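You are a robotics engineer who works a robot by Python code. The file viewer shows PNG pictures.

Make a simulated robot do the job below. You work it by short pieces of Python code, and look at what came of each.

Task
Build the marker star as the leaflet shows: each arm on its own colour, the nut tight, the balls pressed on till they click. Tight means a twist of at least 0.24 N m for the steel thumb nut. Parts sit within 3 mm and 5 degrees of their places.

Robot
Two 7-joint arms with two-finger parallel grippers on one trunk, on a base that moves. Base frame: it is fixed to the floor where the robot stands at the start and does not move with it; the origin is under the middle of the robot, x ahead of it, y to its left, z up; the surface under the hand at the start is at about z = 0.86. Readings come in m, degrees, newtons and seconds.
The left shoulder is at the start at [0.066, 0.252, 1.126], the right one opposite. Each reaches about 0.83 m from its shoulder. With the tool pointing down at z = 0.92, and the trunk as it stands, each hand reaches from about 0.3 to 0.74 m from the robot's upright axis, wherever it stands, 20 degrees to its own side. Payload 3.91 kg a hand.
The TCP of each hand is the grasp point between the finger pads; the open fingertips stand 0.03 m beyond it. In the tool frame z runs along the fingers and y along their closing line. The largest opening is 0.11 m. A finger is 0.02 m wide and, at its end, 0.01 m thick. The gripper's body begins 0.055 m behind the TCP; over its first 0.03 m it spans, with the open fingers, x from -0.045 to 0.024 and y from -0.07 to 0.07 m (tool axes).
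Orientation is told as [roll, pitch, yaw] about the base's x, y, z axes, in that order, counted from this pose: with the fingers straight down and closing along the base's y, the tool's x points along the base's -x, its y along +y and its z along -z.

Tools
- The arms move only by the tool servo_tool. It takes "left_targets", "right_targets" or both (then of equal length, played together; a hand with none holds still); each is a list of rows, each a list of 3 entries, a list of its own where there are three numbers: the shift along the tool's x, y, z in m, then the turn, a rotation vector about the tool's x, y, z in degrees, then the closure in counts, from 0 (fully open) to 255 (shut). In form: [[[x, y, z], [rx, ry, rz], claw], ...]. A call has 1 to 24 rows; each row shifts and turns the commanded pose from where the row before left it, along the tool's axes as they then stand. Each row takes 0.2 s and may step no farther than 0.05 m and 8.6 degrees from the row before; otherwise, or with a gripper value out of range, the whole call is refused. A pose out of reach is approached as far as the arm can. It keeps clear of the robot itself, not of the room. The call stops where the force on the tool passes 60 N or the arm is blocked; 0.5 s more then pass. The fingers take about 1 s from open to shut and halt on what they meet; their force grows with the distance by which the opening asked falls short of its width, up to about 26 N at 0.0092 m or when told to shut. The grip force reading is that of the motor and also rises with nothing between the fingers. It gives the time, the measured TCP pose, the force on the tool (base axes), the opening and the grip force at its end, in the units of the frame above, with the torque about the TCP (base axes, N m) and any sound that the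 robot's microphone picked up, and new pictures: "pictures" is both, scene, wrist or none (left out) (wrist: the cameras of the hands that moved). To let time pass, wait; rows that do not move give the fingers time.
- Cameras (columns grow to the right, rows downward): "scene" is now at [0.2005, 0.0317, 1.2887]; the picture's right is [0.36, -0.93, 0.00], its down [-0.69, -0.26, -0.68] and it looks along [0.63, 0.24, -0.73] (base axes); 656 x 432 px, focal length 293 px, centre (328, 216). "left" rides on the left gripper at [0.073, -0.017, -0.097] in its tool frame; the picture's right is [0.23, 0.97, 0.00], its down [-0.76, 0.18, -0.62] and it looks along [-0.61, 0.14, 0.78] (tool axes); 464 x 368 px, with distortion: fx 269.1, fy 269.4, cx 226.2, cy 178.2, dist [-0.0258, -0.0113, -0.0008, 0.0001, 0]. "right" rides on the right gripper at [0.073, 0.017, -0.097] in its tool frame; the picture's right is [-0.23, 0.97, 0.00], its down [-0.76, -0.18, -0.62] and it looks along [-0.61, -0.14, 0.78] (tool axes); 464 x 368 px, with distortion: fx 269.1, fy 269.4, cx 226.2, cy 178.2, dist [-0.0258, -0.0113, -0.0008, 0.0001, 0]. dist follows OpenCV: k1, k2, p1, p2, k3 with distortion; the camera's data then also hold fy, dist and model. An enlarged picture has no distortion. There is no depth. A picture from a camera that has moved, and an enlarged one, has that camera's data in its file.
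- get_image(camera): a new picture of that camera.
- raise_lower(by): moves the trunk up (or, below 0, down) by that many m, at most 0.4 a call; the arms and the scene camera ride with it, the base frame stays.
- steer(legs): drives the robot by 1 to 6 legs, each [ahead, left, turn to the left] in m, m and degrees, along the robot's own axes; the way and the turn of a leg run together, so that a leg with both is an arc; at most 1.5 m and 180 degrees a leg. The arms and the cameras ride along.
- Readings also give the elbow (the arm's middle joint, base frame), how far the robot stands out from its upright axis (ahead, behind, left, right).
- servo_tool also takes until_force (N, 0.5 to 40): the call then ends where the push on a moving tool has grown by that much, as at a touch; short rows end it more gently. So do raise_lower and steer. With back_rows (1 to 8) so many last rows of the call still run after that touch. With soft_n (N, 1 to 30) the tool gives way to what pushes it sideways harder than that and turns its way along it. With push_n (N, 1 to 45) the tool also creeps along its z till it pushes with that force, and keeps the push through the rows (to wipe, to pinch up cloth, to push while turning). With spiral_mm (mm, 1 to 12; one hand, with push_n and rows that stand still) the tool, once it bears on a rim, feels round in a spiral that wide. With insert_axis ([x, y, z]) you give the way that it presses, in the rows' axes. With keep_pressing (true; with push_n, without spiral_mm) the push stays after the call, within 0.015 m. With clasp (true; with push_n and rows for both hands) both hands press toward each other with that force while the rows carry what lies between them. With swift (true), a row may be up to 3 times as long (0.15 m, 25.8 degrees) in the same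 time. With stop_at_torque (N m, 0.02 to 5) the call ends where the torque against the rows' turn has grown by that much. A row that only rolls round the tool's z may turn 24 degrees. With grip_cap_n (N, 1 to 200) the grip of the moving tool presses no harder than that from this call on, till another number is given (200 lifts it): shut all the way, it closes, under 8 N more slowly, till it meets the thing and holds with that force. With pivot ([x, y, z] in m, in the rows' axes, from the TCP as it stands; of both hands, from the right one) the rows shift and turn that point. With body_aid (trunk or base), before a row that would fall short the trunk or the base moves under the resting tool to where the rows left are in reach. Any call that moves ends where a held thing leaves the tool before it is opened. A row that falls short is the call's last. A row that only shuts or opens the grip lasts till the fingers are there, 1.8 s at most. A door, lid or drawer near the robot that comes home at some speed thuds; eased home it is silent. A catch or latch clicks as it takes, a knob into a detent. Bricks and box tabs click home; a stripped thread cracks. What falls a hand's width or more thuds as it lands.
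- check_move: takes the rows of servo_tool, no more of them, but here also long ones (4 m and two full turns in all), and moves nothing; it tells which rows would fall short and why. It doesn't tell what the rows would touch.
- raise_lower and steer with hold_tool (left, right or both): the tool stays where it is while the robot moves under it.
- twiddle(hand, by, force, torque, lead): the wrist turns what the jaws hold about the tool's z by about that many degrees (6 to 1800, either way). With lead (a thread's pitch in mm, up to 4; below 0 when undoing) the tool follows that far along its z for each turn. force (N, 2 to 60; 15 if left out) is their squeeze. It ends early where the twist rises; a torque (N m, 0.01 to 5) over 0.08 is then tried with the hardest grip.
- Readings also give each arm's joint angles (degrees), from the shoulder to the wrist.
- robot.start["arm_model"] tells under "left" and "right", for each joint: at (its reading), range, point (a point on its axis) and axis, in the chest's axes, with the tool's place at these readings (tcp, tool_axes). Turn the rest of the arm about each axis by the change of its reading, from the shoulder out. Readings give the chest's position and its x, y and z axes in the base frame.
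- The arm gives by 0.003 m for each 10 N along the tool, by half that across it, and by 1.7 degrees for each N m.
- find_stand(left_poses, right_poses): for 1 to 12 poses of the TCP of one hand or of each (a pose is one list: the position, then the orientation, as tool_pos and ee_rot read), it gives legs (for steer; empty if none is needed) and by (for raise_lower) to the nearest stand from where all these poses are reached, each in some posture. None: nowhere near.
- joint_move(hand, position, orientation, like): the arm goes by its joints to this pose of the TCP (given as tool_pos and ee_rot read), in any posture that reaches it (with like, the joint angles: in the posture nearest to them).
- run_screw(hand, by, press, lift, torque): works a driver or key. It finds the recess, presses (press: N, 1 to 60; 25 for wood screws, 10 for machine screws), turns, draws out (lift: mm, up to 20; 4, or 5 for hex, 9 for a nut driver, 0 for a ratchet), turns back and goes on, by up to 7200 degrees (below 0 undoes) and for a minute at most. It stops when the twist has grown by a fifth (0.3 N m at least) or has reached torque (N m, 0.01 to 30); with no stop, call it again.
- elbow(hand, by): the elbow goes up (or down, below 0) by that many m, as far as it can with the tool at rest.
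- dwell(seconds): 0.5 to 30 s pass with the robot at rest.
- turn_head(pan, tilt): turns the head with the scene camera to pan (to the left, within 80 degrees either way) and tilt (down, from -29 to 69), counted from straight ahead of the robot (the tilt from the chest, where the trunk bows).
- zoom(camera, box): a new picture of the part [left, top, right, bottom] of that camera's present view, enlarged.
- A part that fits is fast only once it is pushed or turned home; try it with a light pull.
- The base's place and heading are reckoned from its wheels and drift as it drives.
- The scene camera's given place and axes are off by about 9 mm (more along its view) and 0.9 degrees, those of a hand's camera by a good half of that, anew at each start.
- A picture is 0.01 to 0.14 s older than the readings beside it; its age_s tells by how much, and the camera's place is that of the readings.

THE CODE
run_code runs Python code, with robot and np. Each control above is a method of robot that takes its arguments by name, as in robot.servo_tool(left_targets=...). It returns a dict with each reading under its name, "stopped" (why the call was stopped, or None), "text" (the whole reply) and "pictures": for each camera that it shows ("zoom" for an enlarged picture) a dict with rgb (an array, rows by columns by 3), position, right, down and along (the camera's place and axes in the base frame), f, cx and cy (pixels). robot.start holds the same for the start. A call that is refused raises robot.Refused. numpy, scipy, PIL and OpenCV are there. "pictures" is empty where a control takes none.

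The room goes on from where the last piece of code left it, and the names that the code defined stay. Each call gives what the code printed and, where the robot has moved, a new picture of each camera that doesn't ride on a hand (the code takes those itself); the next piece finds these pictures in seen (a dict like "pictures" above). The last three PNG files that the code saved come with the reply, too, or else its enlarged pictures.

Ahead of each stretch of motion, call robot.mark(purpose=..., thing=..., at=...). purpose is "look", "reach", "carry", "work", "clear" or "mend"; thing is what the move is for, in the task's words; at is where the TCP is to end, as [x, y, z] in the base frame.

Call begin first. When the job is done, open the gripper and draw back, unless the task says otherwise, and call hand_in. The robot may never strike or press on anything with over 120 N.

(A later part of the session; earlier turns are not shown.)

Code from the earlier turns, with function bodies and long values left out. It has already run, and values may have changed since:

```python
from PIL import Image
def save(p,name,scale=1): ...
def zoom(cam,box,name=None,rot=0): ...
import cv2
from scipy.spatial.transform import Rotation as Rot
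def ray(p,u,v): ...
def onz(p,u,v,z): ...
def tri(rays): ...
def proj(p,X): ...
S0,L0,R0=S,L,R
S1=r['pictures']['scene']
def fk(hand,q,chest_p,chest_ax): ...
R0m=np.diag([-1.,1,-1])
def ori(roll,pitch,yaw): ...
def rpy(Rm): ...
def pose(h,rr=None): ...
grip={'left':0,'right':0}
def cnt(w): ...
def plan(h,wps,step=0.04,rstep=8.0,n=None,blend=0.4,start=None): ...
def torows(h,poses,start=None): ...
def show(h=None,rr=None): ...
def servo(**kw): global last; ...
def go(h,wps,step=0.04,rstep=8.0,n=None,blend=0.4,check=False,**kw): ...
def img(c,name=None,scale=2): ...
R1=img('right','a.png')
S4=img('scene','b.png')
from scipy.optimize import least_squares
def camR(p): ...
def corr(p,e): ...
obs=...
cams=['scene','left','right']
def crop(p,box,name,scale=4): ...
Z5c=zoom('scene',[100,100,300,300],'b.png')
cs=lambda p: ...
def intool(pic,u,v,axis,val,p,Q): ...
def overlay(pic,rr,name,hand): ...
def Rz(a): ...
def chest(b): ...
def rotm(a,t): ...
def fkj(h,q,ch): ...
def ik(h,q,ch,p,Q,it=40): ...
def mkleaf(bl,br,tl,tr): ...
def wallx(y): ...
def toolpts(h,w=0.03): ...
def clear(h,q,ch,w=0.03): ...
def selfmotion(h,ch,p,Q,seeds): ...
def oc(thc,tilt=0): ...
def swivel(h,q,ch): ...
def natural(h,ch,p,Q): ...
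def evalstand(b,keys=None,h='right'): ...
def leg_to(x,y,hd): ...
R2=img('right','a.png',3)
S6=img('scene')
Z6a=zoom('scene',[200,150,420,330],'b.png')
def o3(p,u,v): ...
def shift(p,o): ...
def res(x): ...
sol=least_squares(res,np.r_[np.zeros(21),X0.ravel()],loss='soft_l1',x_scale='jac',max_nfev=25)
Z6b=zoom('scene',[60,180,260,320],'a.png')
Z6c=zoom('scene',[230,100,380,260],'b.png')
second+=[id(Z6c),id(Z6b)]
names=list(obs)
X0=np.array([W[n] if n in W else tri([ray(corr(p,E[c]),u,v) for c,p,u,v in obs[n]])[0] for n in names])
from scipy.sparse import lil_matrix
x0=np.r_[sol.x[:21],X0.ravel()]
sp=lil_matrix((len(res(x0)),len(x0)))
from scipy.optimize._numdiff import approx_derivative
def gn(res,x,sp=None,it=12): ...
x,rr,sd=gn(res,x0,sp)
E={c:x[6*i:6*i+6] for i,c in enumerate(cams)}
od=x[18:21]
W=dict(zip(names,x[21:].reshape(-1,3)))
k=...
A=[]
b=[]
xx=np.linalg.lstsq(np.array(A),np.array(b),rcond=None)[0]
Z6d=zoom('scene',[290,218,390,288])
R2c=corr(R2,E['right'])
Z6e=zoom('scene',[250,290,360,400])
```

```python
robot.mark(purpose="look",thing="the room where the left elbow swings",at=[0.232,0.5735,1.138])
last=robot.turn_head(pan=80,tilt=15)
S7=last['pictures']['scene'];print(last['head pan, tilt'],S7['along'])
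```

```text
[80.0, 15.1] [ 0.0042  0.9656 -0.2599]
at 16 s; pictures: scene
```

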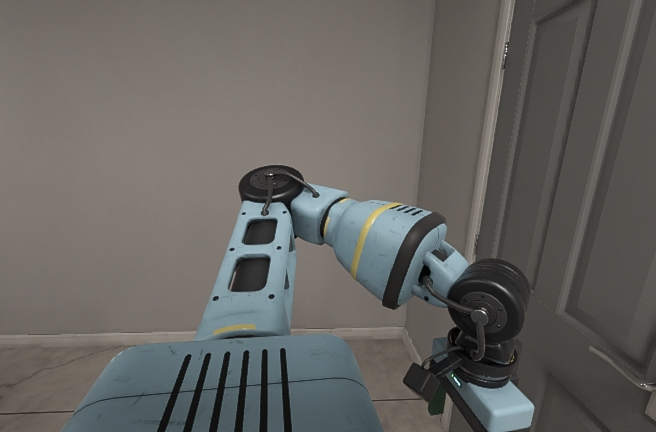

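```python
LEAF=mkleaf(W['bl'],W['br'],W['tl'],W['tr'])
def wallx(y): return 0.7705-0.036*(y+0.2486)+0.015
def u2(a): return np.array([np.cos(np.radians(a)),np.sin(np.radians(a)),0])
C=np.array([0.584,0.469,0.907])
tg={'stud':([.6286,.469,.915],oc(130)),'yellow':([.688,-.12,.892],oc(-107)),'green':([.70,.004,.892],oc(-171.6)),'blue':([.688,.123,.892],oc(108)),'red':([.71,.15,.892],oc(91)),'white':([.339,.336,.892],oc(77)),
 'cap':([.404,.502,.897],oc(60)),'nut':([.404,.397,.893],oc(60)),
 'Pyellow':(C+.046*u2(228),oc(48)),'Pgreen':(C+.064*u2(-60),oc(-60)),'Pblue':(C+.046*u2(156),oc(156)),'Pred':(C+.046*u2(12),oc(192)),'Pwhite':(C+.046*u2(84),oc(84)),
 'ball1':([.489,-.219,.906],oc(-90,25)),'ball2':([.532,-.217,.906],oc(-90,25)),'ball3':([.576,-.216,.906],oc(-90,25)),'ball4':([.62,-.212,.906],oc(-90,15)),'ball5':([.665,-.205,.908],oc(-90,0)),
 'Bwhite':(C+.115*u2(84),oc(90,0)),'Bred':(C+.148*u2(12)+[-.008,0,.01],oc(180,25))}
for b in [(0.05,0.24,50),(0.05,0.24,57)]: evalstand(b)
```

```text
stand (0.05, 0.24, 50) shoulder [0.2537 0.0815 1.2578]
   stud [0.091 0.183 0.06 ] sw 40 range 40 161 ok (40, 82) [ 109.   25. -146.   69.  -55.   49.  -54.]
   yellow [0.085 0.089 0.026] sw 11 range 1 137 ok (1, 63) [-12. 111. -58.  86. -23.  27.  99.]
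   green [0.1   0.045 0.024] sw 16 range 16 85 ok (16, 72) [ -31.  118.  -32.   93.  -38.   24. -168.]
   blue [0.059 0.077 0.019] sw 63 range 63 130 ok (63, 77) [ 121.   84. -147.   97.  -92.   56.  -46.]
   red [0.08  0.102 0.006] sw 58 range 58 149 ok (58, 80) [ 118.   76. -147.   90.  -84.   52.  -31.]
   white [0.065 0.039 0.174] sw 49 range 49 136 ok (49, 62) [ 112.   21. -145.  131. -117.   45.   88.]
   cap [0.144 0.174 0.23 ] sw 36 range 36 155 ok (36, 75) [ 114.    5. -146.   95.  -69.   37.   60.]
   nut [0.062 0.069 0.169] sw 47 range 47 142 ok (47, 60) [ 113.   23. -143.  116.  -99.   42.   80.]
   Pyellow [0.064 0.128 0.105] sw 45 range 45 152 ok (45, 79) [ 113.   29. -144.   91.  -73.   44.   50.]
   Pgreen [0.07  0.129 0.086] sw 43 range 43 161 ok (43, 82) [ 112.   33. -146.   84.  -66.   45.  144.]
   Pblue [0.096 0.179 0.151] sw 41 range 41 161 ok (41, 77) [ 111.   20. -145.   82.  -63.   44.  -62.]
   Pred [0.079 0.192 0.075] sw 44 range 44 161 ok (44, 80) [ 106.   25. -141.   66.  -58.   51. -115.]
   Pwhite [0.09  0.213 0.108] sw 39 range 39 159 ok (39, 76) [ 107.   17. -145.   66.  -53.   50.   -4.]
   ball1 [0.083 0.041 0.24 ] sw 10 range -55 58 ok (-49, 58) [  55.  123. -132.   94.    5.   41.   25.]
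   ball2 [0.072 0.057 0.197] sw 12 range -47 76 ok (-47, 76) [  54.  120. -128.   88.    4.   44.   31.]
   ball3 [0.067 0.082 0.153] sw 11 range -36 114 ok (-36, 114) [  50.  114. -124.   80.    6.   48.   34.]
   ball4 [0.059 0.088 0.108] sw 11 range -19 150 ok (-19, 129) [  36.  112. -108.   80.   -0.   40.   45.]
   ball5 [0.071 0.092 0.062] sw 10 range -11 150 ok (-11, 91) [ 12. 110. -84.  81. -19.  31.  68.]
   Bwhite [0.073 0.281 0.104] sw 38 range 38 162 ok (38, 162) [  97.    5. -143.   35.  -43.   61.  -21.]
   Bred [0.073 0.217 0.016] sw 36 range 36 135 ok (36, 69) [ 104.   18. -147.   56.  -79.   47.  -89.]
stand (0.05, 0.24, 57) shoulder [0.2715 0.1075 1.2578]
   stud [0.103 0.183 0.06 ] sw 45 range 45 162 ok (45, 87) [ 112.   37. -145.   80.  -65.   48.  -46.]
   yellow [0.088 0.089 0.026] sw 10 range -8 142 ok (-8, 62) [ 15. 111. -87.  87. -22.  26.  95.]
   green [0.104 0.045 0.024] sw 15 range 15 139 ok (15, 72) [ -11.  114.  -55.   96.  -39.   22. -170.]
   blue [0.101 0.077 0.019] sw 13 range 13 81 ok (13, 77) [-35. 124. -29. 101. -43.  18. -70.]
   red [0.115 0.102 0.006] sw 20 range 20 70 ok (20, 70) [-37. 121. -20.  96. -50.  25. -46.]
   white [0.06  0.039 0.153] sw 51 range 51 137 ok (51, 63) [ 110.   28. -146.  136. -124.   49.   95.]
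   cap [0.131 0.174 0.188] sw 45 range 45 146 ok (45, 76) [ 113.   18. -142.  102.  -83.   41.   71.]
   nut [0.058 0.069 0.142] sw 50 range 50 137 ok (50, 63) [ 113.   32. -144.  122. -106.   45.   87.]
   Pyellow [0.069 0.128 0.105] sw 48 range 48 145 ok (48, 88) [ 115.   41. -145.   99.  -81.   45.   58.]
   Pgreen [0.075 0.129 0.086] sw 50 range 50 150 ok (50, 86) [ 114.   47. -145.   92.  -77.   48.  152.]
   Pblue [0.105 0.179 0.144] sw 43 range 43 154 ok (43, 87) [ 114.   30. -147.   90.  -70.   43.  -54.]
   Pred [0.099 0.192 0.075] sw 44 range 44 164 ok (44, 82) [ 110.   35. -144.   77.  -63.   48. -109.]
   Pwhite [0.103 0.213 0.108] sw 44 range 44 161 ok (44, 84) [ 109.   29. -144.   76.  -63.   48.    5.]
   ball1 [0.079 0.041 0.24 ] sw 8 range -2 40 ok (-2, 40) [  64.  130. -144.   90.    4.   44.   23.]
   ball2 [0.064 0.057 0.197] sw 8 range -57 53 ok (-57, 53) [  62.  125. -142.   85.    8.   47.   25.]
   ball3 [0.061 0.082 0.153] sw 11 range -55 74 ok (-55, 74) [  64.  121. -139.   78.    5.   50.   31.]
   ball4 [0.056 0.088 0.108] sw 10 range -45 98 ok (-45, 98) [  53.  117. -129.   78.    1.   42.   41.]
   ball5 [0.07  0.092 0.062] sw 11 range -20 155 ok (-20, 73) [  39.  114. -112.   81.  -20.   32.   66.]
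   Bwhite [0.094 0.281 0.104] sw 39 range 39 162 ok (39, 77) [ 103.   17. -144.   54.  -49.   54.  -13.]
   Bred [0.094 0.217 0.016] sw 40 range 40 136 ok (40, 82) [ 108.   30. -147.   68.  -89.   47.  -80.]
at 16 s; pictures: none, as the robot has not moved
```

```python
robot.mark(purpose="reach",thing="the base plate",at=[0.567,0.545,1.218])
last=robot.turn_head(pan=-32,tilt=45)
last=robot.steer(legs=[leg_to(0.05,0.245,51)])
print(last['text'])
R3=img('right','a.png',2)
S8=img('scene','b.png',2)
```

```text
time: 20.8
left_tool_pos: [-0.0556, 0.6643, 1.138]
left_ee_rot: [0.0, 0.1, 50.6]
left_force: [0.5, 1.1, -0.1]
left_wrist_torque: [-0.04, -0.01, -0.04]
left_grip_width: 0.11
left_gripper_force: 0.1
left_joint angles: [4.5, 113.0, 10.1, 139.2, -70.1, 76.7, -130.3]
left_elbow: [-0.3579, 0.6288, 1.3882]
right_tool_pos: [0.5638, 0.5576, 1.2205]
right_ee_rot: [0.0, 8.1, 50.6]
right_force: [0.4, -0.1, -0.3]
right_wrist_torque: [-0.04, -0.01, 0.0]
right_grip_width: 0.1102
right_gripper_force: 0.0
right_joint angles: [120.0, 16.2, -110.2, 46.6, -61.7, 102.0, -152.0]
right_elbow: [0.4882, 0.2843, 1.3678]
trunk travel left (down, up): [-0.51, 0.004]
robot x, y, heading: [0.0506, 0.2421, 50.7]
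stands out: [0.652, 0.28, 0.635, 0.395]
chest position: [0.0378, 0.2339, 1.2587]
chest axes: [[0.6284, 0.7651, -0.1406], [-0.7728, 0.6347, 0.0003], [0.0894, 0.1085, 0.9901]]
head pan, tilt: [-32.1, 45.0]
at 21 s; pictures: scene, a.png, b.png
```

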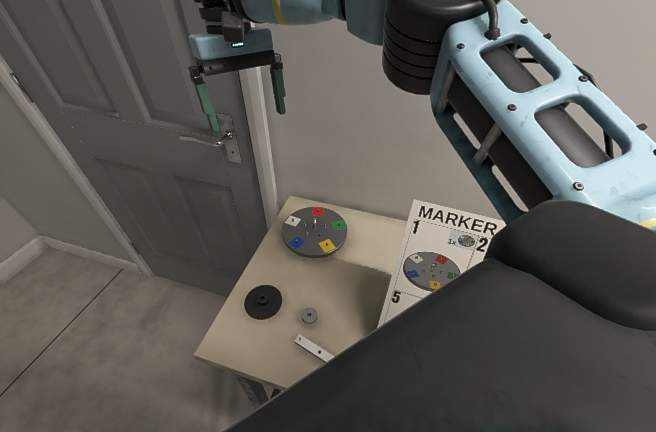

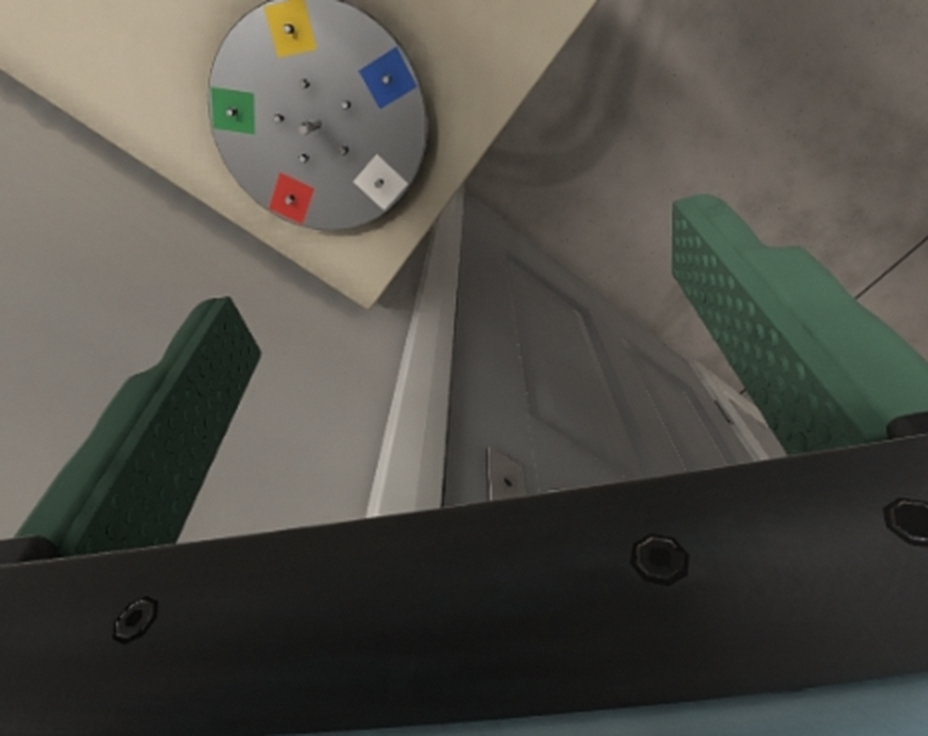

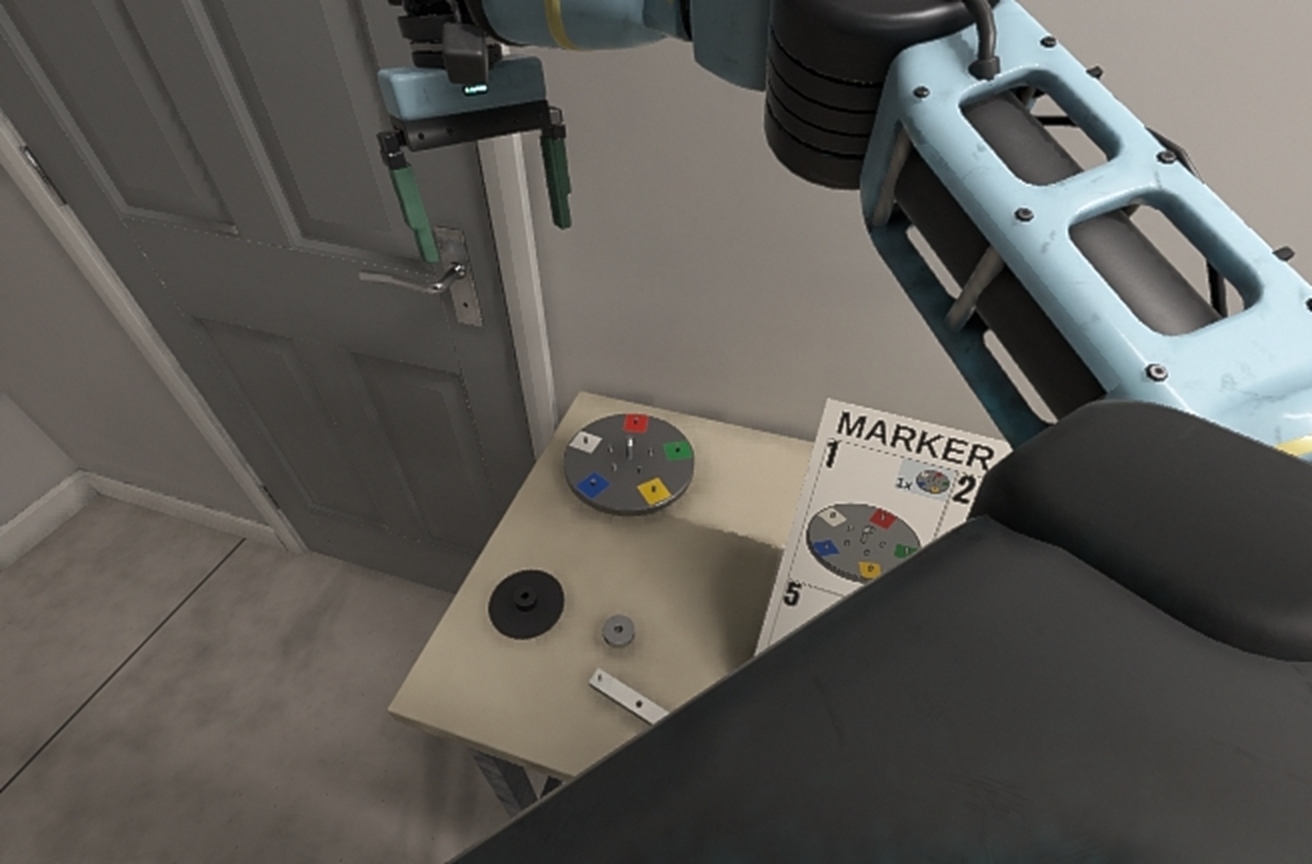

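```python
import time
def hires(cam,box,z):
    Wd,Hd=(656,432) if cam=='scene' else (464,368)
    box=[max(0,box[0]),max(0,box[1]),min(Wd,box[2]),min(Hd,box[3])]
    tw,th=Wd/z,Hd/z
    def starts(a,b,t,M):
        if b-a<=t: return [float(np.clip((a+b-t)/2,0,M-t))]
        n=int(np.ceil((b-a-t)/(t*0.93)))+1; return np.linspace(a,b-t,n)
    tiles=[robot.zoom(camera=cam,box=[float(x),float(y),float(x+tw),float(y+th)])['pictures']['zoom'] for y in starts(box[1],box[3],th,Hd) for x in starts(box[0],box[2],tw,Wd)]
    f=tiles[0]['f']
    x0=min(-t['cx']/t['f'] for t in tiles);x1=max((Wd-t['cx'])/t['f'] for t in tiles)
    y0=min(-t['cy']/t['f'] for t in tiles);y1=max((Hd-t['cy'])/t['f'] for t in tiles)
    w,h=int(round((x1-x0)*f)),int(round((y1-y0)*f));cx,cy=-x0*f,-y0*f
    acc=np.zeros((h,w,3),np.float32);ws=np.zeros((h,w),np.float32)
    wt=np.minimum.outer(np.minimum(np.arange(Hd),np.arange(Hd)[::-1]),np.minimum(np.arange(Wd),np.arange(Wd)[::-1])).astype(np.float32)+.01
    for t in tiles:
        s=f/t['f'];M=np.array([[s,0,(0.5-t['cx'])*s+cx-0.5],[0,s,(0.5-t['cy'])*s+cy-0.5]])
        ww=cv2.warpAffine(wt,M,(w,h));acc+=cv2.warpAffine(t['rgb'].astype(np.float32),M,(w,h),borderMode=cv2.BORDER_REPLICATE)*ww[...,None];ws+=ww
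    p={k:tiles[0][k] for k in('position','right','down','along')}
    p.update(rgb=(acc/np.maximum(ws,1e-6)[...,None]).clip(0,255).astype(np.uint8),f=f,cx=cx-.5,cy=cy-.5,cam=cam,tool=pose('right' if cam=='scene' else cam))
    return p
t0=time.time()
H1=hires('right',[90,0,230,160],5);print(time.time()-t0,H1['rgb'].shape,{k:v for k,v in H1.items() if k!='rgb'})
p,Q=pose('right');print(Q.T@(H1['position']-p),Q.T@camR(H1))
HS1=hires('scene',[230,190,360,365],5)
Hw1=hires('right',[150,80,290,270],3)
save(H1,'a.png',1.5);save(HS1,'b.png',1.3);save(Hw1,'c.png',1.5)
```

```text
2.0611917972564697 (791, 694, 3) {'position': array([0.5131, 0.522 , 1.327 ]), 'right': array([-0.6125,  0.7897, -0.0333]), 'down': array([0.669 , 0.5403, 0.5104]), 'along': array([ 0.4211,  0.2904, -0.8593]), 'f': 1301.3, 'cx': 674.1, 'cy': 880.1, 'cam': 'right', 'tool': (array([0.5638, 0.5576, 1.2205]), array([[-0.6284, -0.7727, -0.0894],
       [-0.765 ,  0.6347, -0.1089],
       [ 0.1409,  0.    , -0.99  ]]))}
[ 0.0741  0.0166 -0.097 ] [[-0.224  -0.7618 -0.6078]
 [ 0.9746 -0.174  -0.1411]
 [ 0.0017 -0.624   0.7814]]
at 21 s; pictures: a.png, b.png, c.png
```

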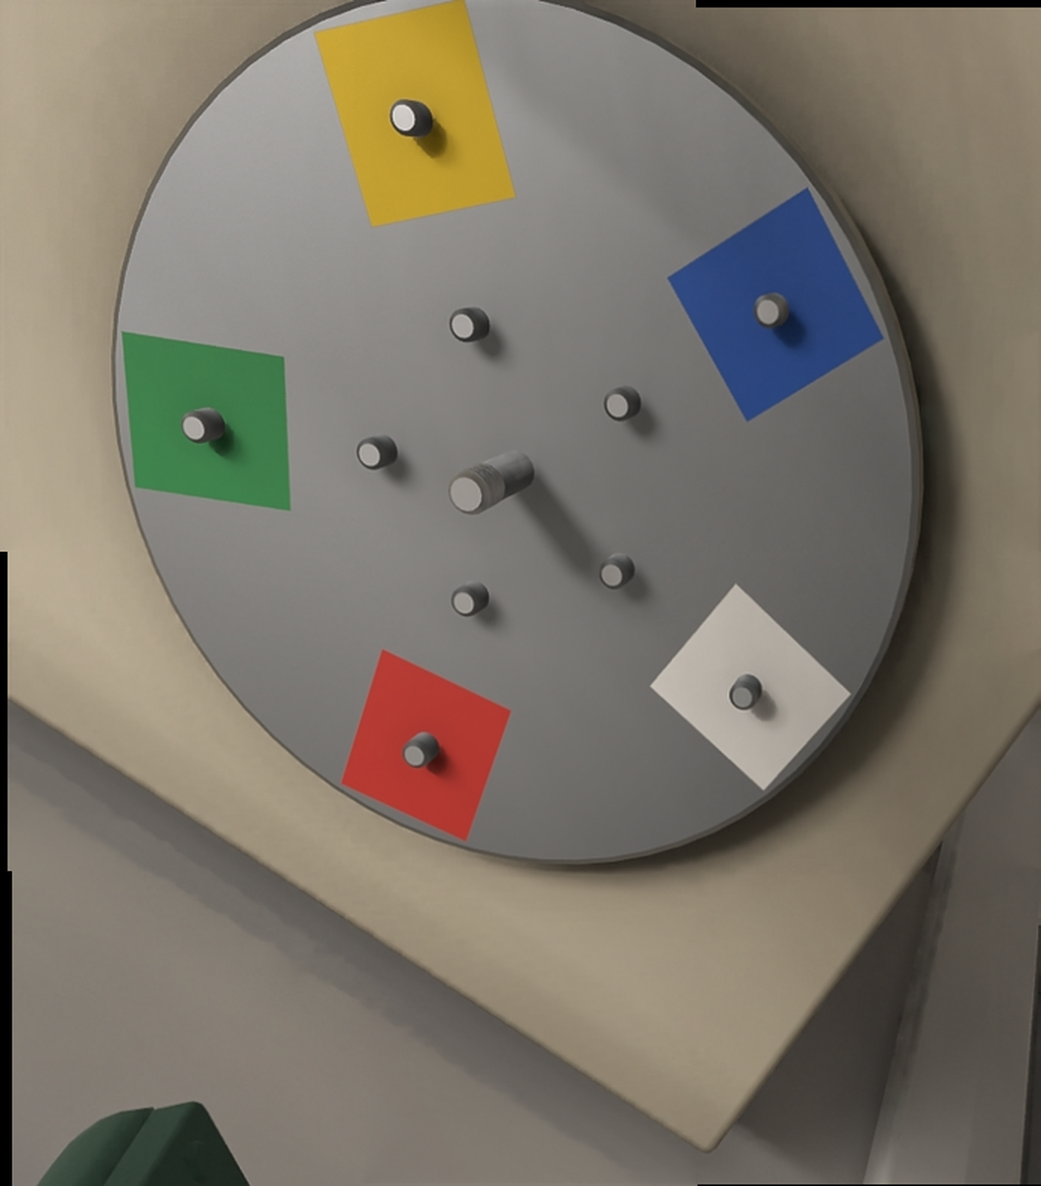

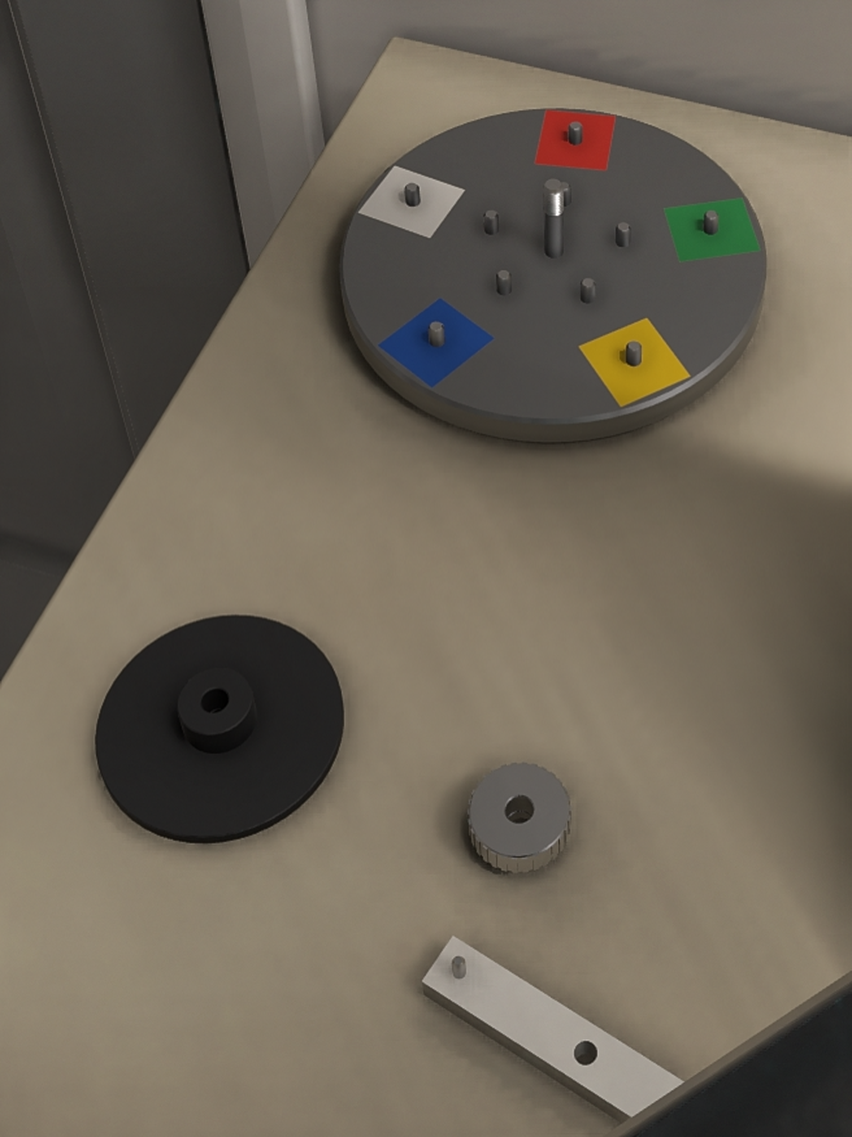

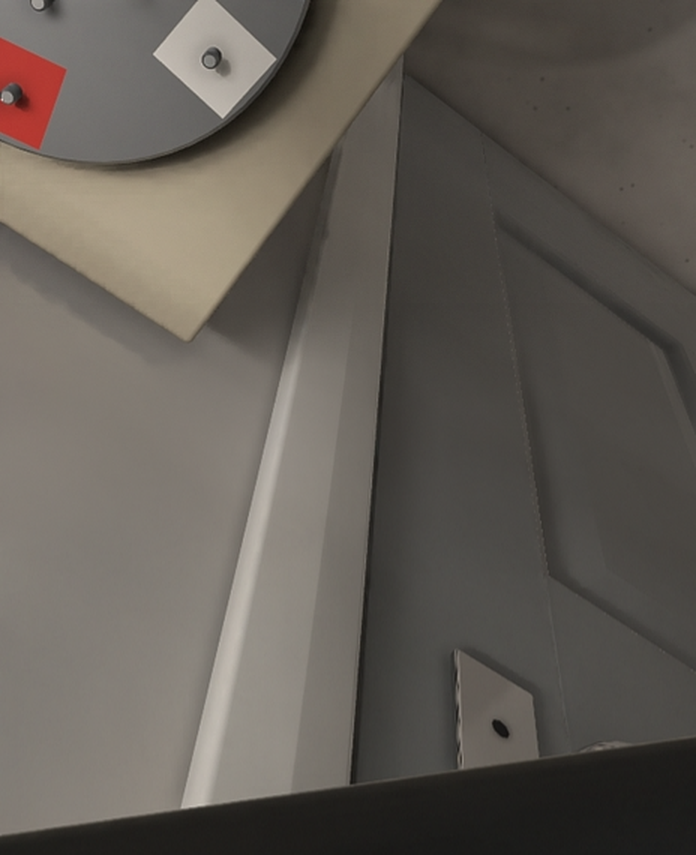

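```python
rr_=robot.get_image(camera='right');print(rr_['text'])
cr=lambda p:corr(p,E['right'])
def px(u,v,s): return (u+.5)/s-.5,(v+.5)/s-.5
pts={'yi1':((373,226),(647,319)),'yi2':((515,197),(579,347)),'bi1':((668,277),(493,337)),'bi2':((748,421),(440,298)),'bo1':((807,187),(433,386)),'bo2':((883,339),(379,345)),
'ri1':((511,711),(535,164)),'ri2':((383,650),(606,170)),'ro1':((466,841),(545,110)),'ro2':((342,782),(615,116)),'stud':((466,494),(553,187)),'yo':((403,118),(634,347)),'yi':((463,326),(588,283)),'go':((194,427),(711,215)),'gi':((370,455),(624,227)),'tc':((709,1152),(395,37))}
PP={}
for n,(a,b) in pts.items():
    X,e=tri([ray(cr(H1),*px(*a,1.5)),ray(cs(HS1),*px(*b,1.3))]);PP[n]=X;print(n,X,round(e[0],4))
for n in PP:
    d=PP[n]-PP['stud'];print(n,np.linalg.norm(d[:2]).round(4),np.degrees(np.arctan2(d[1],d[0])).round(1))
A=[];b=[]
for pc,u,v in [(cs(HS1),*px(322,140,1.3)),(cs(HS1),*px(307,5,1.3)),(cr(Hw1),*px(182,805,1.5)),(cr(Hw1),*px(286,350,1.5))]:
    o,d=ray(pc,u,v); n=np.array([-d[1],d[0]]);n/=np.linalg.norm(n);A.append(n);b.append(n@o[:2])
xx=np.linalg.lstsq(np.array(A),np.array(b),rcond=None)[0];print(xx,np.array(A)@xx-b,A)
print('door bottom',[onz(cr(Hw1),*px(u,v,1.5),0.005) for u,v in [(410,75),(690,290)]])
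print('cap',onz(cs(HS1),*px(215,700,1.3),.8798),'nut',onz(cs(HS1),*px(519,809,1.3),.8756),'w2',onz(cs(HS1),*px(585.5,1052.5,1.3),.8704))
```

```text
taken
yi1 [0.611  0.4171 0.8738] 0.0005
yi2 [0.5888 0.4373 0.8741] 0.0004
bi1 [0.5814 0.4694 0.8758] 0.0005
bi2 [0.5938 0.4967 0.8745] 0.0002
bo1 [0.5514 0.4823 0.8759] 0.0
bo2 [0.564  0.5098 0.8745] 0.0001
ri1 [0.6773 0.488  0.8731] 0.0003
ri2 [0.6835 0.4586 0.8735] 0.0004
ro1 [0.7097 0.4951 0.8735] 0.0005
ro2 [0.7156 0.4654 0.8739] 0.0004
stud [0.6322 0.463  0.9111] 0.0006
yo [0.5891 0.4152 0.8825] 0.0006
yi [0.6134 0.4422 0.8829] 0.0004
go [0.6645 0.4073 0.8829] 0.0006
gi [0.6468 0.4386 0.8824] 0.0003
tc [0.7524 0.5862 0.8533] 0.0006
yi1 0.0506 -114.8
yi2 0.0505 -149.4
bi1 0.0512 172.8
bi2 0.0511 138.6
bo1 0.0831 166.6
bo2 0.0827 145.5
ri1 0.0516 29.0
ri2 0.0515 -4.9
ro1 0.0839 22.5
ro2 0.0834 1.7
stud 0.0 0.0
yo 0.0643 -132.1
yi 0.028 -132.2
go 0.0643 -59.9
gi 0.0283 -59.1
tc 0.1722 45.7
[0.7708 0.6408] [-0.0007  0.0007 -0.0003  0.0003] [array([-0.4989,  0.8666]), array([-0.4973,  0.8676]), array([-0.4097,  0.9122]), array([-0.4079,  0.913 ])]
door bottom [array([0.7721, 0.7094, 0.005 ]), array([0.761 , 1.1196, 0.005 ])]
cap [0.4067 0.4979 0.8798] nut [0.4051 0.393  0.8756] w2 [0.3442 0.3498 0.8704]
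at 21 s; pictures: none, as the robot has not moved
```

```python
dW=np.array([0.0025,-0.004,0])   # old map -> present odometry frame
LEAF=mkleaf(W['bl']+dW,W['br']+dW,W['tl']+dW,W['tr']+dW)
def wallx(y): return 0.768-0.032*(y-0.64)
def chnow(): return np.array(last['chest position']),np.array(last['chest axes'])
def status(h='right'):
    q=last[h+'_joint angles'];ch=chnow()
    print(' clear(arm-leaf,tool-leaf,wall)',clear(h,q,ch,last[h+'_grip_width']).round(3),'swivel',round(swivel(h,q,ch)),'chest',ch[0])
def sim(h,wps,w=0.03,**kw):
    q=np.array(last[h+'_joint angles']);ch=chnow();cl=[];er=0
    for p,Q,g in plan(h,wps,**kw):
        q,e=ik(h,q,ch,p,Q,15);er=max(er,e);cl.append(clear(h,q,ch,max(0.016,0.11*(1-g/255))))
    cl=np.array(cl);print(' sim rows',len(cl),'min clear',cl.min(0).round(3),'at',cl.argmin(0),'end q',q.round(),'sw',round(swivel(h,q,ch)),'err',round(er,4))
robot.mark(purpose="reach",thing="the base plate's stud",at=[0.632,0.463,0.917])
wp=[([0.60,0.485,1.10],ori(0,4,0),None)]
sim('right',wp);go('right',wp,check=True)
go('right',wp);status()
I=img('right','a.png',2)
```

```text
sim rows 8 min clear [0.145 0.167 0.107] at [7 7 2] end q [ 119.   36. -119.   76.  -65.   79.  -97.] sw 67 err 0.0002
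8 every row is in reach
right pos [0.5994, 0.4857, 1.0974] rot [0.1, 3.8, 0.2] F [0.2, 0.2, -0.2] T [-0.01, 0.01, -0.03] w 0.1102 gf 0.1 q [118.5, 36.5, -119.4, 76.4, -65.9, 78.5, -96.7] elb [0.5516, 0.1864, 1.3412]
 t 22.8 stopped None ["right joints allow a turn about the tool's z of: [280.0, -70.0]"]
 clear(arm-leaf,tool-leaf,wall) [0.145 0.166 0.109] swivel 67 chest [0.0374 0.2341 1.2592]
at 23 s; pictures: scene, a.png
```

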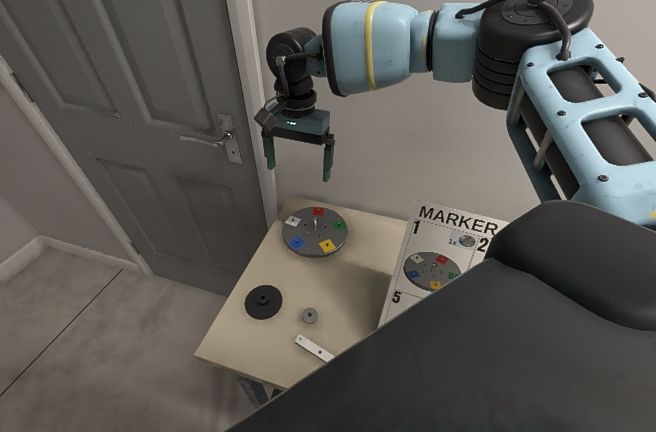

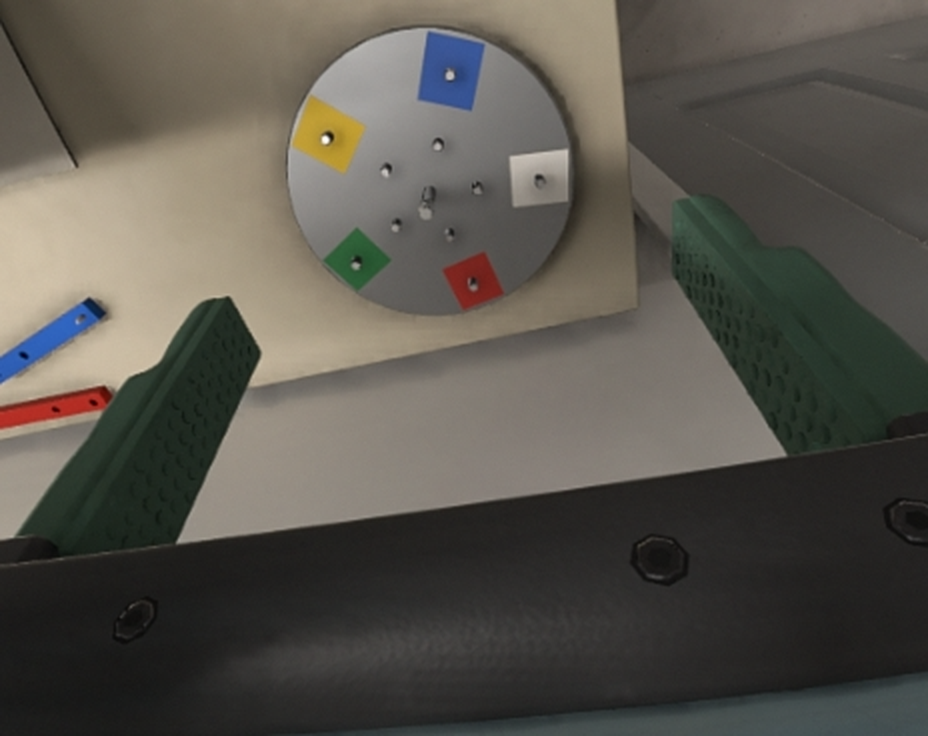

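```python
from scipy.ndimage import map_coordinates, gaussian_filter1d
def edges(pic,pc,P,T,rng,minc=5,pol=None,sig=1.0):
    """P: Nx3 points, T: tangents. returns measured px, normals, ok"""
    a=proj(pc,P);t=proj(pc,P+T*1e-4)-a;t/=np.linalg.norm(t,axis=1)[:,None];n=np.c_[t[:,1],-t[:,0]]
    s=np.arange(-rng-3,rng+3.01,0.5);im=pic['rgb'].astype(np.float32);h,w=im.shape[:2]
    prof=0
    for k in (-1.5,0,1.5):
        xy=a[:,None]+t[:,None]*k+n[:,None]*s[None,:,None]
        prof=prof+np.stack([map_coordinates(im[...,c],[xy[...,1],xy[...,0]],order=1,mode='nearest') for c in range(3)],-1)/3
    g=gaussian_filter1d(prof,2*sig,axis=1,order=1)*2
    m=np.linalg.norm(g,axis=2) if pol is None else np.einsum('nsc,nc->ns',g,np.broadcast_to(pol,(len(P),3)))
    i=m[:,6:-6].argmax(1)+6;r=np.arange(len(P));m0,m1,m2=m[r,i-1],m[r,i],m[r,i+1]
    d=s[i]+0.5*np.clip(0.5*(m0-m2)/np.minimum(m0-2*m1+m2,-1e-6),-1,1)
    q=a+n*d[:,None]
    ok=(m1>minc)&(m1>=m0)&(m1>=m2)&(q[:,0]>12)&(q[:,0]<w-12)&(q[:,1]>12)&(q[:,1]<h-12)&((P-pc['position'])@pc['along']>0.02)
    return q,n,ok
COL=['red','white','blue','yellow','green']
def plate_pts(x,shape):
    r0,r1,hw=shape[:3];P=[];T=[];s=np.linspace(.08,.92,14)
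    for k in range(5):
        u=u2(x[3]+72*k);v=u2(x[3]+72*k+90)
        c=[r0*u-hw*v,r1*u-hw*v,r1*u+hw*v,r0*u+hw*v]
        for j in range(4):
            a,b=c[j],c[(j+1)%4];P.append(a+(b-a)*s[:,None]);T.append(np.tile((b-a)/np.linalg.norm(b-a),(len(s),1)))
    P=np.vstack(P);T=np.vstack(T)
    if len(x)>4:
        M=Rot.from_rotvec(np.radians([x[4],x[5],0])).as_matrix();P=P@M.T;T=T@M.T
    return P+x[:3],T
def fit_edges(pic,pc,model,x0,rngs=(20,8,3,2),prior=None,minc=5,pol=None,verbose=True):
    x=np.array(x0,float)
    for rg in rngs:
        P,T=model(x)[:2];q,n,ok=edges(pic,pc,P,T,rg,minc,pol)
        def f(x):
            r=((proj(pc,model(x)[0])-q)*n).sum(1)[ok]
            return r if prior is None else np.r_[r,(x-np.array(x0))/prior*0.3]
        so=least_squares(f,x,loss='cauchy',f_scale=max(.4,rg/6),x_scale='jac');x=so.x
    r=((proj(pc,model(x)[0])-q)*n).sum(1);ok&=np.abs(r)<1.2
    if verbose: print('  fit n',ok.sum(),'of',len(ok),'rms',np.sqrt(np.mean(r[ok]**2)).round(2),x)
    return x,(q,n,ok)
def draw(pic,pc,sets,name,scale=1,box=None):
    im=np.ascontiguousarray(cv2.resize(pic['rgb'],None,fx=scale,fy=scale,interpolation=cv2.INTER_CUBIC))
    for P,col in sets:
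        for a in (proj(pc,P) if np.shape(P)[-1]==3 else P).reshape(-1,2):
            if np.abs(a).max()<1e4: cv2.circle(im,(int(round(((a[0]+.5)*scale-.5)*16)),int(round(((a[1]+.5)*scale-.5)*16))),16,col,-1,cv2.LINE_AA,4)
    im=Image.fromarray(im)
    if box is not None: im=im.crop([int(b*scale) for b in box])
    im.save(name)
def boxof(P,cam='right',m=10):
    p=corr(img(cam),E[cam]);a=proj(p,P);return [float(v) for v in np.r_[a.min(0)-m,a.max(0)+m]]
shape=np.array([.049,.082,.015]);PL=np.array([0.6325,0.4632,0.874,12.])
H2=hires('right',boxof(plate_pts(PL,shape)[0]),4)
views=[]
for H in (H1,H2):
    x,e=fit_edges(H,cr(H),lambda x:plate_pts(x[:6],[x[6],.082,x[7]]),np.r_[PL,0,0,.049,.015]);views.append((H,e))
wp=[([0.622,0.468,1.02],ori(0,0,-48),cnt(0.09))]
sim('right',wp+[([0.632,0.463,0.965],ori(0,0,-90),cnt(.04)),([0.632,0.463,0.917],None,None),([0.587,0.463,0.917],None,None)])
go('right',wp);status()
H3=hires('right',boxof(plate_pts(PL,shape)[0]),3.5)
x,e=fit_edges(H3,cr(H3),lambda x:plate_pts(x[:6],[x[6],.082,x[7]]),np.r_[PL,0,0,.049,.015],rngs=(30,15,6,3,2));views.append((H3,e))
draw(H3,cr(H3),[(e[0][e[2]],(255,0,255))],'a.png',1.3)
```

```text
fit n 270 of 280 rms 0.14 [ 0.6328  0.4627  0.8738 12.1089  0.2245 -0.5286  0.0486  0.0152]
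  fit n 280 of 280 rms 0.16 [ 0.6311  0.4635  0.8737 12.015  -0.3785 -0.6056  0.0486  0.0152]
 sim rows 15 min clear [0.074 0.157 0.074] at [14  6  6] end q [ 108.   32. -136.   80.  -71.   53.   -1.] sw 52 err 0.0002
right pos [0.6217, 0.4672, 1.0213] rot [-0.2, -0.3, -48.1] F [0.9, -0.4, 0.5] T [-0.03, -0.01, 0.01] w 0.0919 gf 0.2 q [113.4, 37.7, -124.6, 77.6, -71.8, 69.1, -48.5] elb [0.5604, 0.1863, 1.3132]
 t 24.8 stopped None ["right joints allow a turn about the tool's z of: [220.0, -120.0]"]
 clear(arm-leaf,tool-leaf,wall) [0.123 0.155 0.072] swivel 63 chest [0.0373 0.2338 1.2594]
  fit n 238 of 280 rms 0.23 [ 0.6314  0.4615  0.8749 12.0403 -0.8585 -0.198   0.0485  0.0152]
at 25 s; pictures: scene, a.png
```

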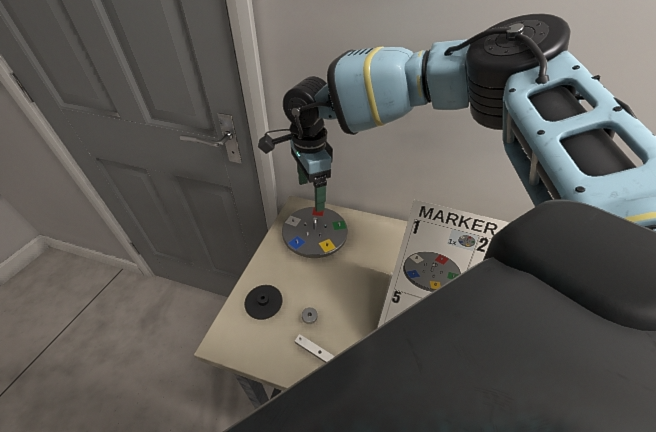

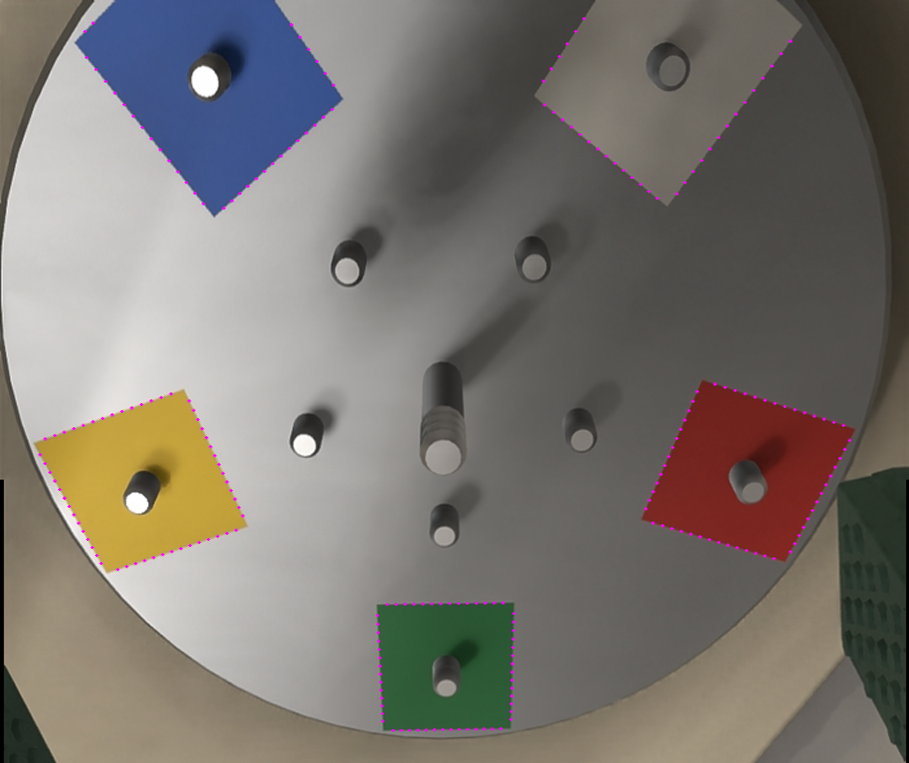

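```python
go('right',[([0.6318,0.463,0.965],ori(0,0,-90),cnt(.04))]);status()
H4=hires('right',[20,0,440,250],3)
x,e=fit_edges(H4,cr(H4),lambda x:plate_pts(x[:6],[.0486,.082,.0152]),np.r_[0.631,0.462,0.8749,12,0,0],rngs=(20,12,6,3,2));views.append((H4,e))
draw(H4,cr(H4),[(e[0][e[2]],(255,0,255))],'a.png',1)
for H,_ in views:
    p,Q=H['tool'];print(Q.T@(H['position']-p),Rot.from_matrix(Q.T@camR(H)).as_rotvec(degrees=True))
def calib(groups):
    nv=sum(len(g[1]) for g in groups);ng=len(groups)
    def f(x):
        e=x[:6];sh=x[6:9];o=[];k=0
        for gi,(_,vs) in enumerate(groups):
            P=plate_pts(np.r_[x[10+3*gi:12+3*gi],x[9],x[12+3*gi]],sh)[0]
            for H,(q,n,ok) in vs:
                d=x[10+3*ng+6*k:16+3*ng+6*k];k+=1
                o.append(((proj(corr(corr(H,d),e),P)-q)*n).sum(1)[ok]/0.4)
                o.append(d/np.r_[[.0005]*3,[np.radians(.1)]*3])
        o.append(e/np.r_[[.005]*3,[np.radians(.5)]*3])
        return np.concatenate(o)
    x0=np.r_[E['right'],shape,PL[2],np.concatenate([[g[0][0],g[0][1],g[0][3]] for g in groups]),np.zeros(6*nv)]
    x,r,sd=gn(f,x0,it=8)
    print('E',x[:3]*1000,np.degrees(x[3:6]),'sd',sd[:3]*1000,np.degrees(sd[3:6]));print('shape',x[6:9]*1000,sd[6:9]*1000,'plate',x[9:10+3*ng],sd[9:10+3*ng])
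    print((x[10+3*ng:].reshape(-1,6)*np.r_[[1000]*3,[57.3]*3]).round(2))
    return x
xc=calib([(PL,views)])
```

```text
right pos [0.6324, 0.4628, 0.9642] rot [-0.2, 0.2, -89.9] F [-0.6, -0.5, 0.6] T [0.02, 0.0, 0.0] w 0.0393 gf 0.0 q [106.9, 37.1, -125.0, 73.8, -73.3, 63.8, -8.9] elb [0.5619, 0.1914, 1.2825]
 t 26.6 stopped None ["right joints allow a turn about the tool's z of: [180.0, -160.0]"]
 clear(arm-leaf,tool-leaf,wall) [0.092 0.177 0.085] swivel 61 chest [0.0374 0.234  1.2592]
  fit n 182 of 280 rms 0.26 [ 0.6309  0.4615  0.875  12.019  -0.5486  0.2501]
[ 0.0741  0.0166 -0.097 ] [-27.4001 -34.5864  98.5246]
[ 0.073   0.018  -0.0978] [-27.3693 -34.5976  98.8894]
[ 0.0722  0.0185 -0.0977] [-27.509  -34.4289  98.7498]
[ 0.0738  0.0173 -0.0975] [-27.4582 -34.4743  98.7852]
E [1.8134 5.677  0.3119] [ 0.6765 -0.3005  0.1343] sd [0.5182 2.7016 3.7711] [0.0557 0.2186 0.3004]
shape [48.1433 81.3049 15.0576] [0.1254 0.2117 0.0395] plate [ 0.8862  0.6297  0.4626 11.6113] [0.0046 0.0004 0.0005 0.3685]
[[ 0.6  -0.27  0.33 -0.06  0.03  0.06]
 [-0.6   0.8  -0.23 -0.01  0.03 -0.01]
 [-0.1  -0.05  0.08  0.13  0.02  0.03]
 [ 0.11 -0.28 -0.16 -0.02 -0.1  -0.08]]
at 27 s; pictures: scene, a.png
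```

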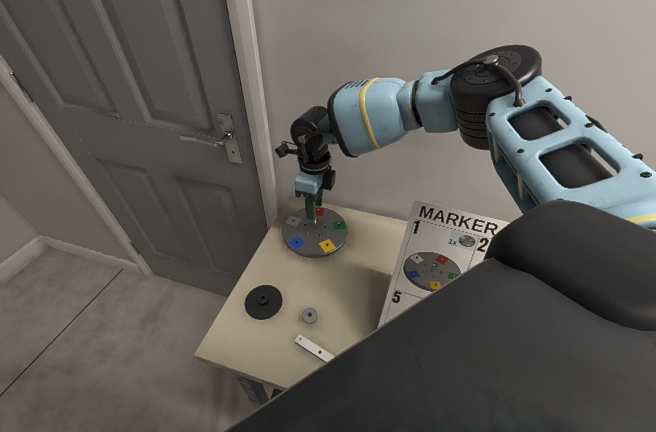

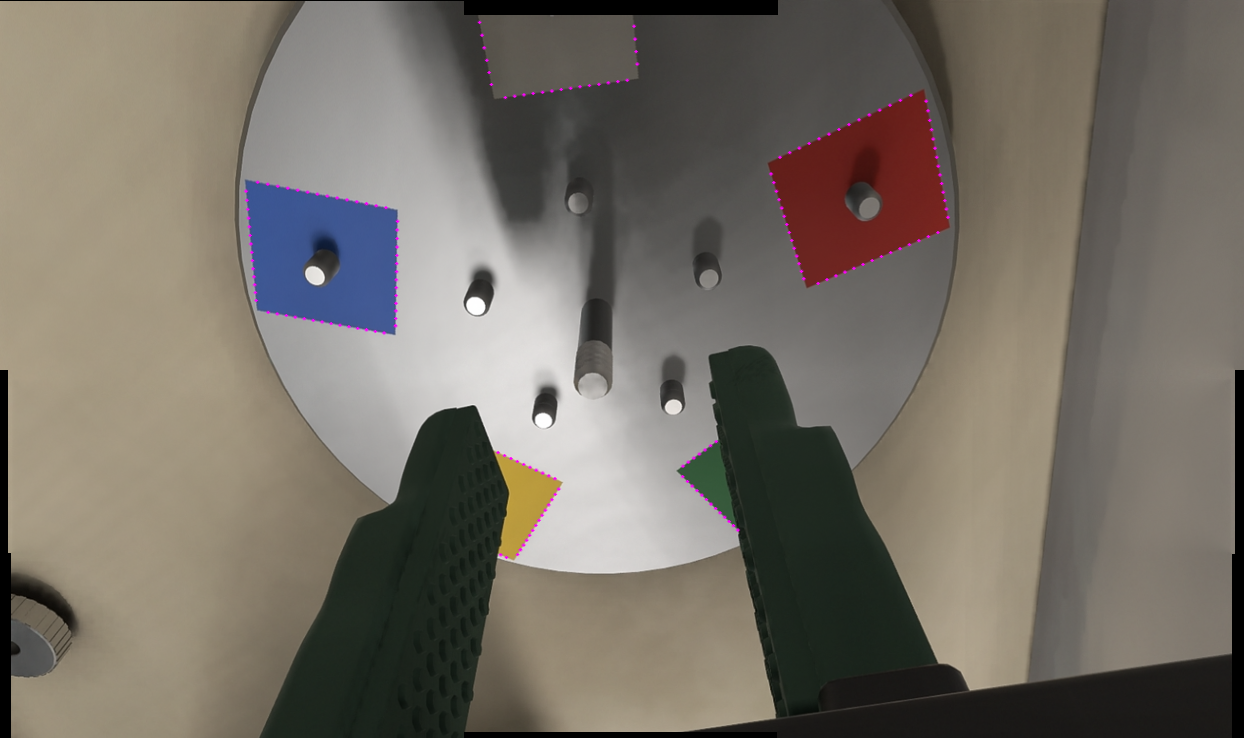

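```python
allp=[H for H,_ in views]+[R1,R2]
RN=Rot.from_matrix([H['tool'][1].T@camR(H) for H in allp]+[R0m.T@camR(R0)]).mean().as_matrix();TN=np.array([0.0731,0.0169,-0.0972]);print(RN)
def fuse(H):
    if H.get('fused'): return H
    p,Q=H['tool'];Q2=camR(H)@RN.T;Qm=Rot.from_matrix([Q,Q2]).mean().as_matrix();pm=(p+H['position']-Qm@TN)/2
    H['tool']=(pm,Qm);H['position']=pm+Qm@TN;H['right'],H['down'],H['along']=(Qm@RN).T;H['fused']=True;return H
for H,_ in views: fuse(H)
def toolcam(H,e=None):
    q=dict(H);q['position']=TN;q['right'],q['down'],q['along']=RN.T;return corr(q,E['right'] if e is None else e)
fing=[(R1,.1102,1,-1,px(345,447,3),.5),(R1,.1102,-1,-1,px(391,527,3),.5),(R1,.1102,1,1,px(1009,303,3),.5),(R1,.1102,-1,1,px(1009,413,3),.7),
      (H4,.0393,1,-1,(474,406),1.5),(H4,.0393,-1,-1,(509,493),1.5),(H4,.0393,1,1,(709,355),1.5)]
def calib(groups):
    nv=sum(len(g[1]) for g in groups);ng=len(groups)
    def f(x):
        e=x[:6];sh=x[6:9];o=[];k=0
        for gi,(_,vs) in enumerate(groups):
            P=plate_pts(np.r_[x[10+3*gi:12+3*gi],x[9],x[12+3*gi]],sh)[0]
            for H,(q,n,ok) in vs:
                d=x[10+3*ng+6*k:16+3*ng+6*k];k+=1
                o.append(((proj(corr(corr(H,d),e),P)-q)*n).sum(1)[ok]/0.4)
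                o.append(d/np.r_[[.00035]*3,[np.radians(.08)]*3])
        o.append(e/np.r_[[.005]*3,[np.radians(.5)]*3]);o.append([(x[9]-.875)/.003])
        for H,w,sx,sy,uv,s in fing: o.append((proj(toolcam(H,e),[sx*x[-2],sy*(w/2+x[-1]),0.0295])-uv)/s)
        return np.concatenate(o)
    x0=np.r_[E['right'],shape,PL[2],np.concatenate([[g[0][0],g[0][1],g[0][3]] for g in groups]),np.zeros(6*nv),.008,0]
    x,r,sd=gn(f,x0,it=8)
    print('E',x[:3]*1000,np.degrees(x[3:6]),'sd',sd[:3]*1000,np.degrees(sd[3:6]));print('shape',x[6:9]*1000,sd[6:9]*1000,'plate',x[9:10+3*ng],sd[9:10+3*ng],'tip',x[-2:],r[-14:].round(1))
    print((x[10+3*ng:-2].reshape(-1,6)*np.r_[[1000]*3,[57.3]*3]).round(2))
    return x
xc=calib([(PL,views)])
```

```text
[[-0.2271 -0.7617 -0.6068]
 [ 0.9739 -0.1778 -0.1413]
 [-0.0002 -0.6231  0.7822]]
E [ 1.9866 -0.2627  7.8542] [ 0.6674 -0.1879  0.0055] sd [0.2191 0.1957 0.5387] [0.0465 0.0888 0.1098]
shape [48.2251 81.4433 15.0828] [0.084  0.1417 0.0267] plate [ 0.876   0.6294  0.4622 11.7657] [0.0007 0.0003 0.0003 0.1391] tip [0.0096 0.0013] [ 0.  -0.6  1.3  2.5  0.8  0.6 -0.1 -1.3  0.2 -0.4 -0.9 -0.9 -0.3  0.2]
[[ 0.29 -0.14  0.28 -0.08  0.03 -0.04]
 [-0.7   0.9  -0.34 -0.03 -0.06  0.04]
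 [ 0.07  0.05  0.18  0.13  0.05  0.06]
 [-0.25 -0.5  -0.1  -0.   -0.11 -0.05]]
at 27 s; pictures: none, as the robot has not moved
```

```python
E['right']=xc[:6];shape=xc[6:9];PL=np.array([xc[10],xc[11],xc[9],xc[12]]);PL0=PL.copy();views0=list(views)
go('right',[([PL[0],PL[1],0.95],ori(0,0,-90),cnt(.026)),([PL[0],PL[1],0.919],None,None)],step=0.02)
servo(right_targets=[[[0,0,0],[0,0,0],255]]);show('right')
def rel(d,n=1,g=None,yaw=0,rv=None,hold=0,h='right',**kw):
    p,Q=pose(h);g=grip[h] if g is None else g
    rv=np.array([0,0,yaw],float) if rv is None else np.array(rv,float)
    poses=[(p+np.array(d)*(i+1)/n,Rot.from_rotvec(rv*(i+1)/n,degrees=True).as_matrix()@Q,g) for i in range(n)]
    servo(**{h+'_targets':torows(h,poses)+[[[0,0,0],[0,0,0],g]]*hold},**kw);show(h);return last
robot.mark(purpose="carry",thing="the base plate, away from the wall to make room for the red arm",at=[PL[0]-0.046,PL[1],0.919])
rel([-0.012,0,0.001],n=3,until_force=22)
I=img('right','a.png',2)
```

```text
right pos [0.6283, 0.4628, 0.9181] rot [-0.4, 0.1, -89.8] F [-0.6, -1.1, -0.6] T [0.01, -0.04, -0.02] w 0.0258 gf 0.1 q [101.6, 35.6, -125.1, 71.0, -74.7, 59.9, -9.2] elb [0.5593, 0.1998, 1.2574]
 t 27.7 stopped None ["right joints allow a turn about the tool's z of: [180.0, -160.0]"]
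right pos [0.6289, 0.464, 0.9205] rot [0.0, -0.3, -89.8] F [-0.3, 0.7, 0.6] T [0.03, 0.0, 0.04] w 0.0074 gf 25.3 q [101.7, 35.2, -125.2, 70.8, -74.7, 60.3, -9.0] elb [0.558, 0.2017, 1.2547]
 t 28.3 stopped None ["right joints allow a turn about the tool's z of: [180.0, -160.0]"]
right pos [0.6241, 0.4613, 0.9199] rot [0.2, 0.1, -90.1] F [11.0, 0.5, -0.9] T [0.13, 0.08, 0.06] w 0.0078 gf 26.2 q [102.4, 35.9, -125.7, 73.5, -76.1, 59.4, -6.5] elb [0.562, 0.1989, 1.2619]
 t 29.5 stopped None ["right joints allow a turn about the tool's z of: [180.0, -160.0]"]
at 30 s; pictures: scene, a.png
```

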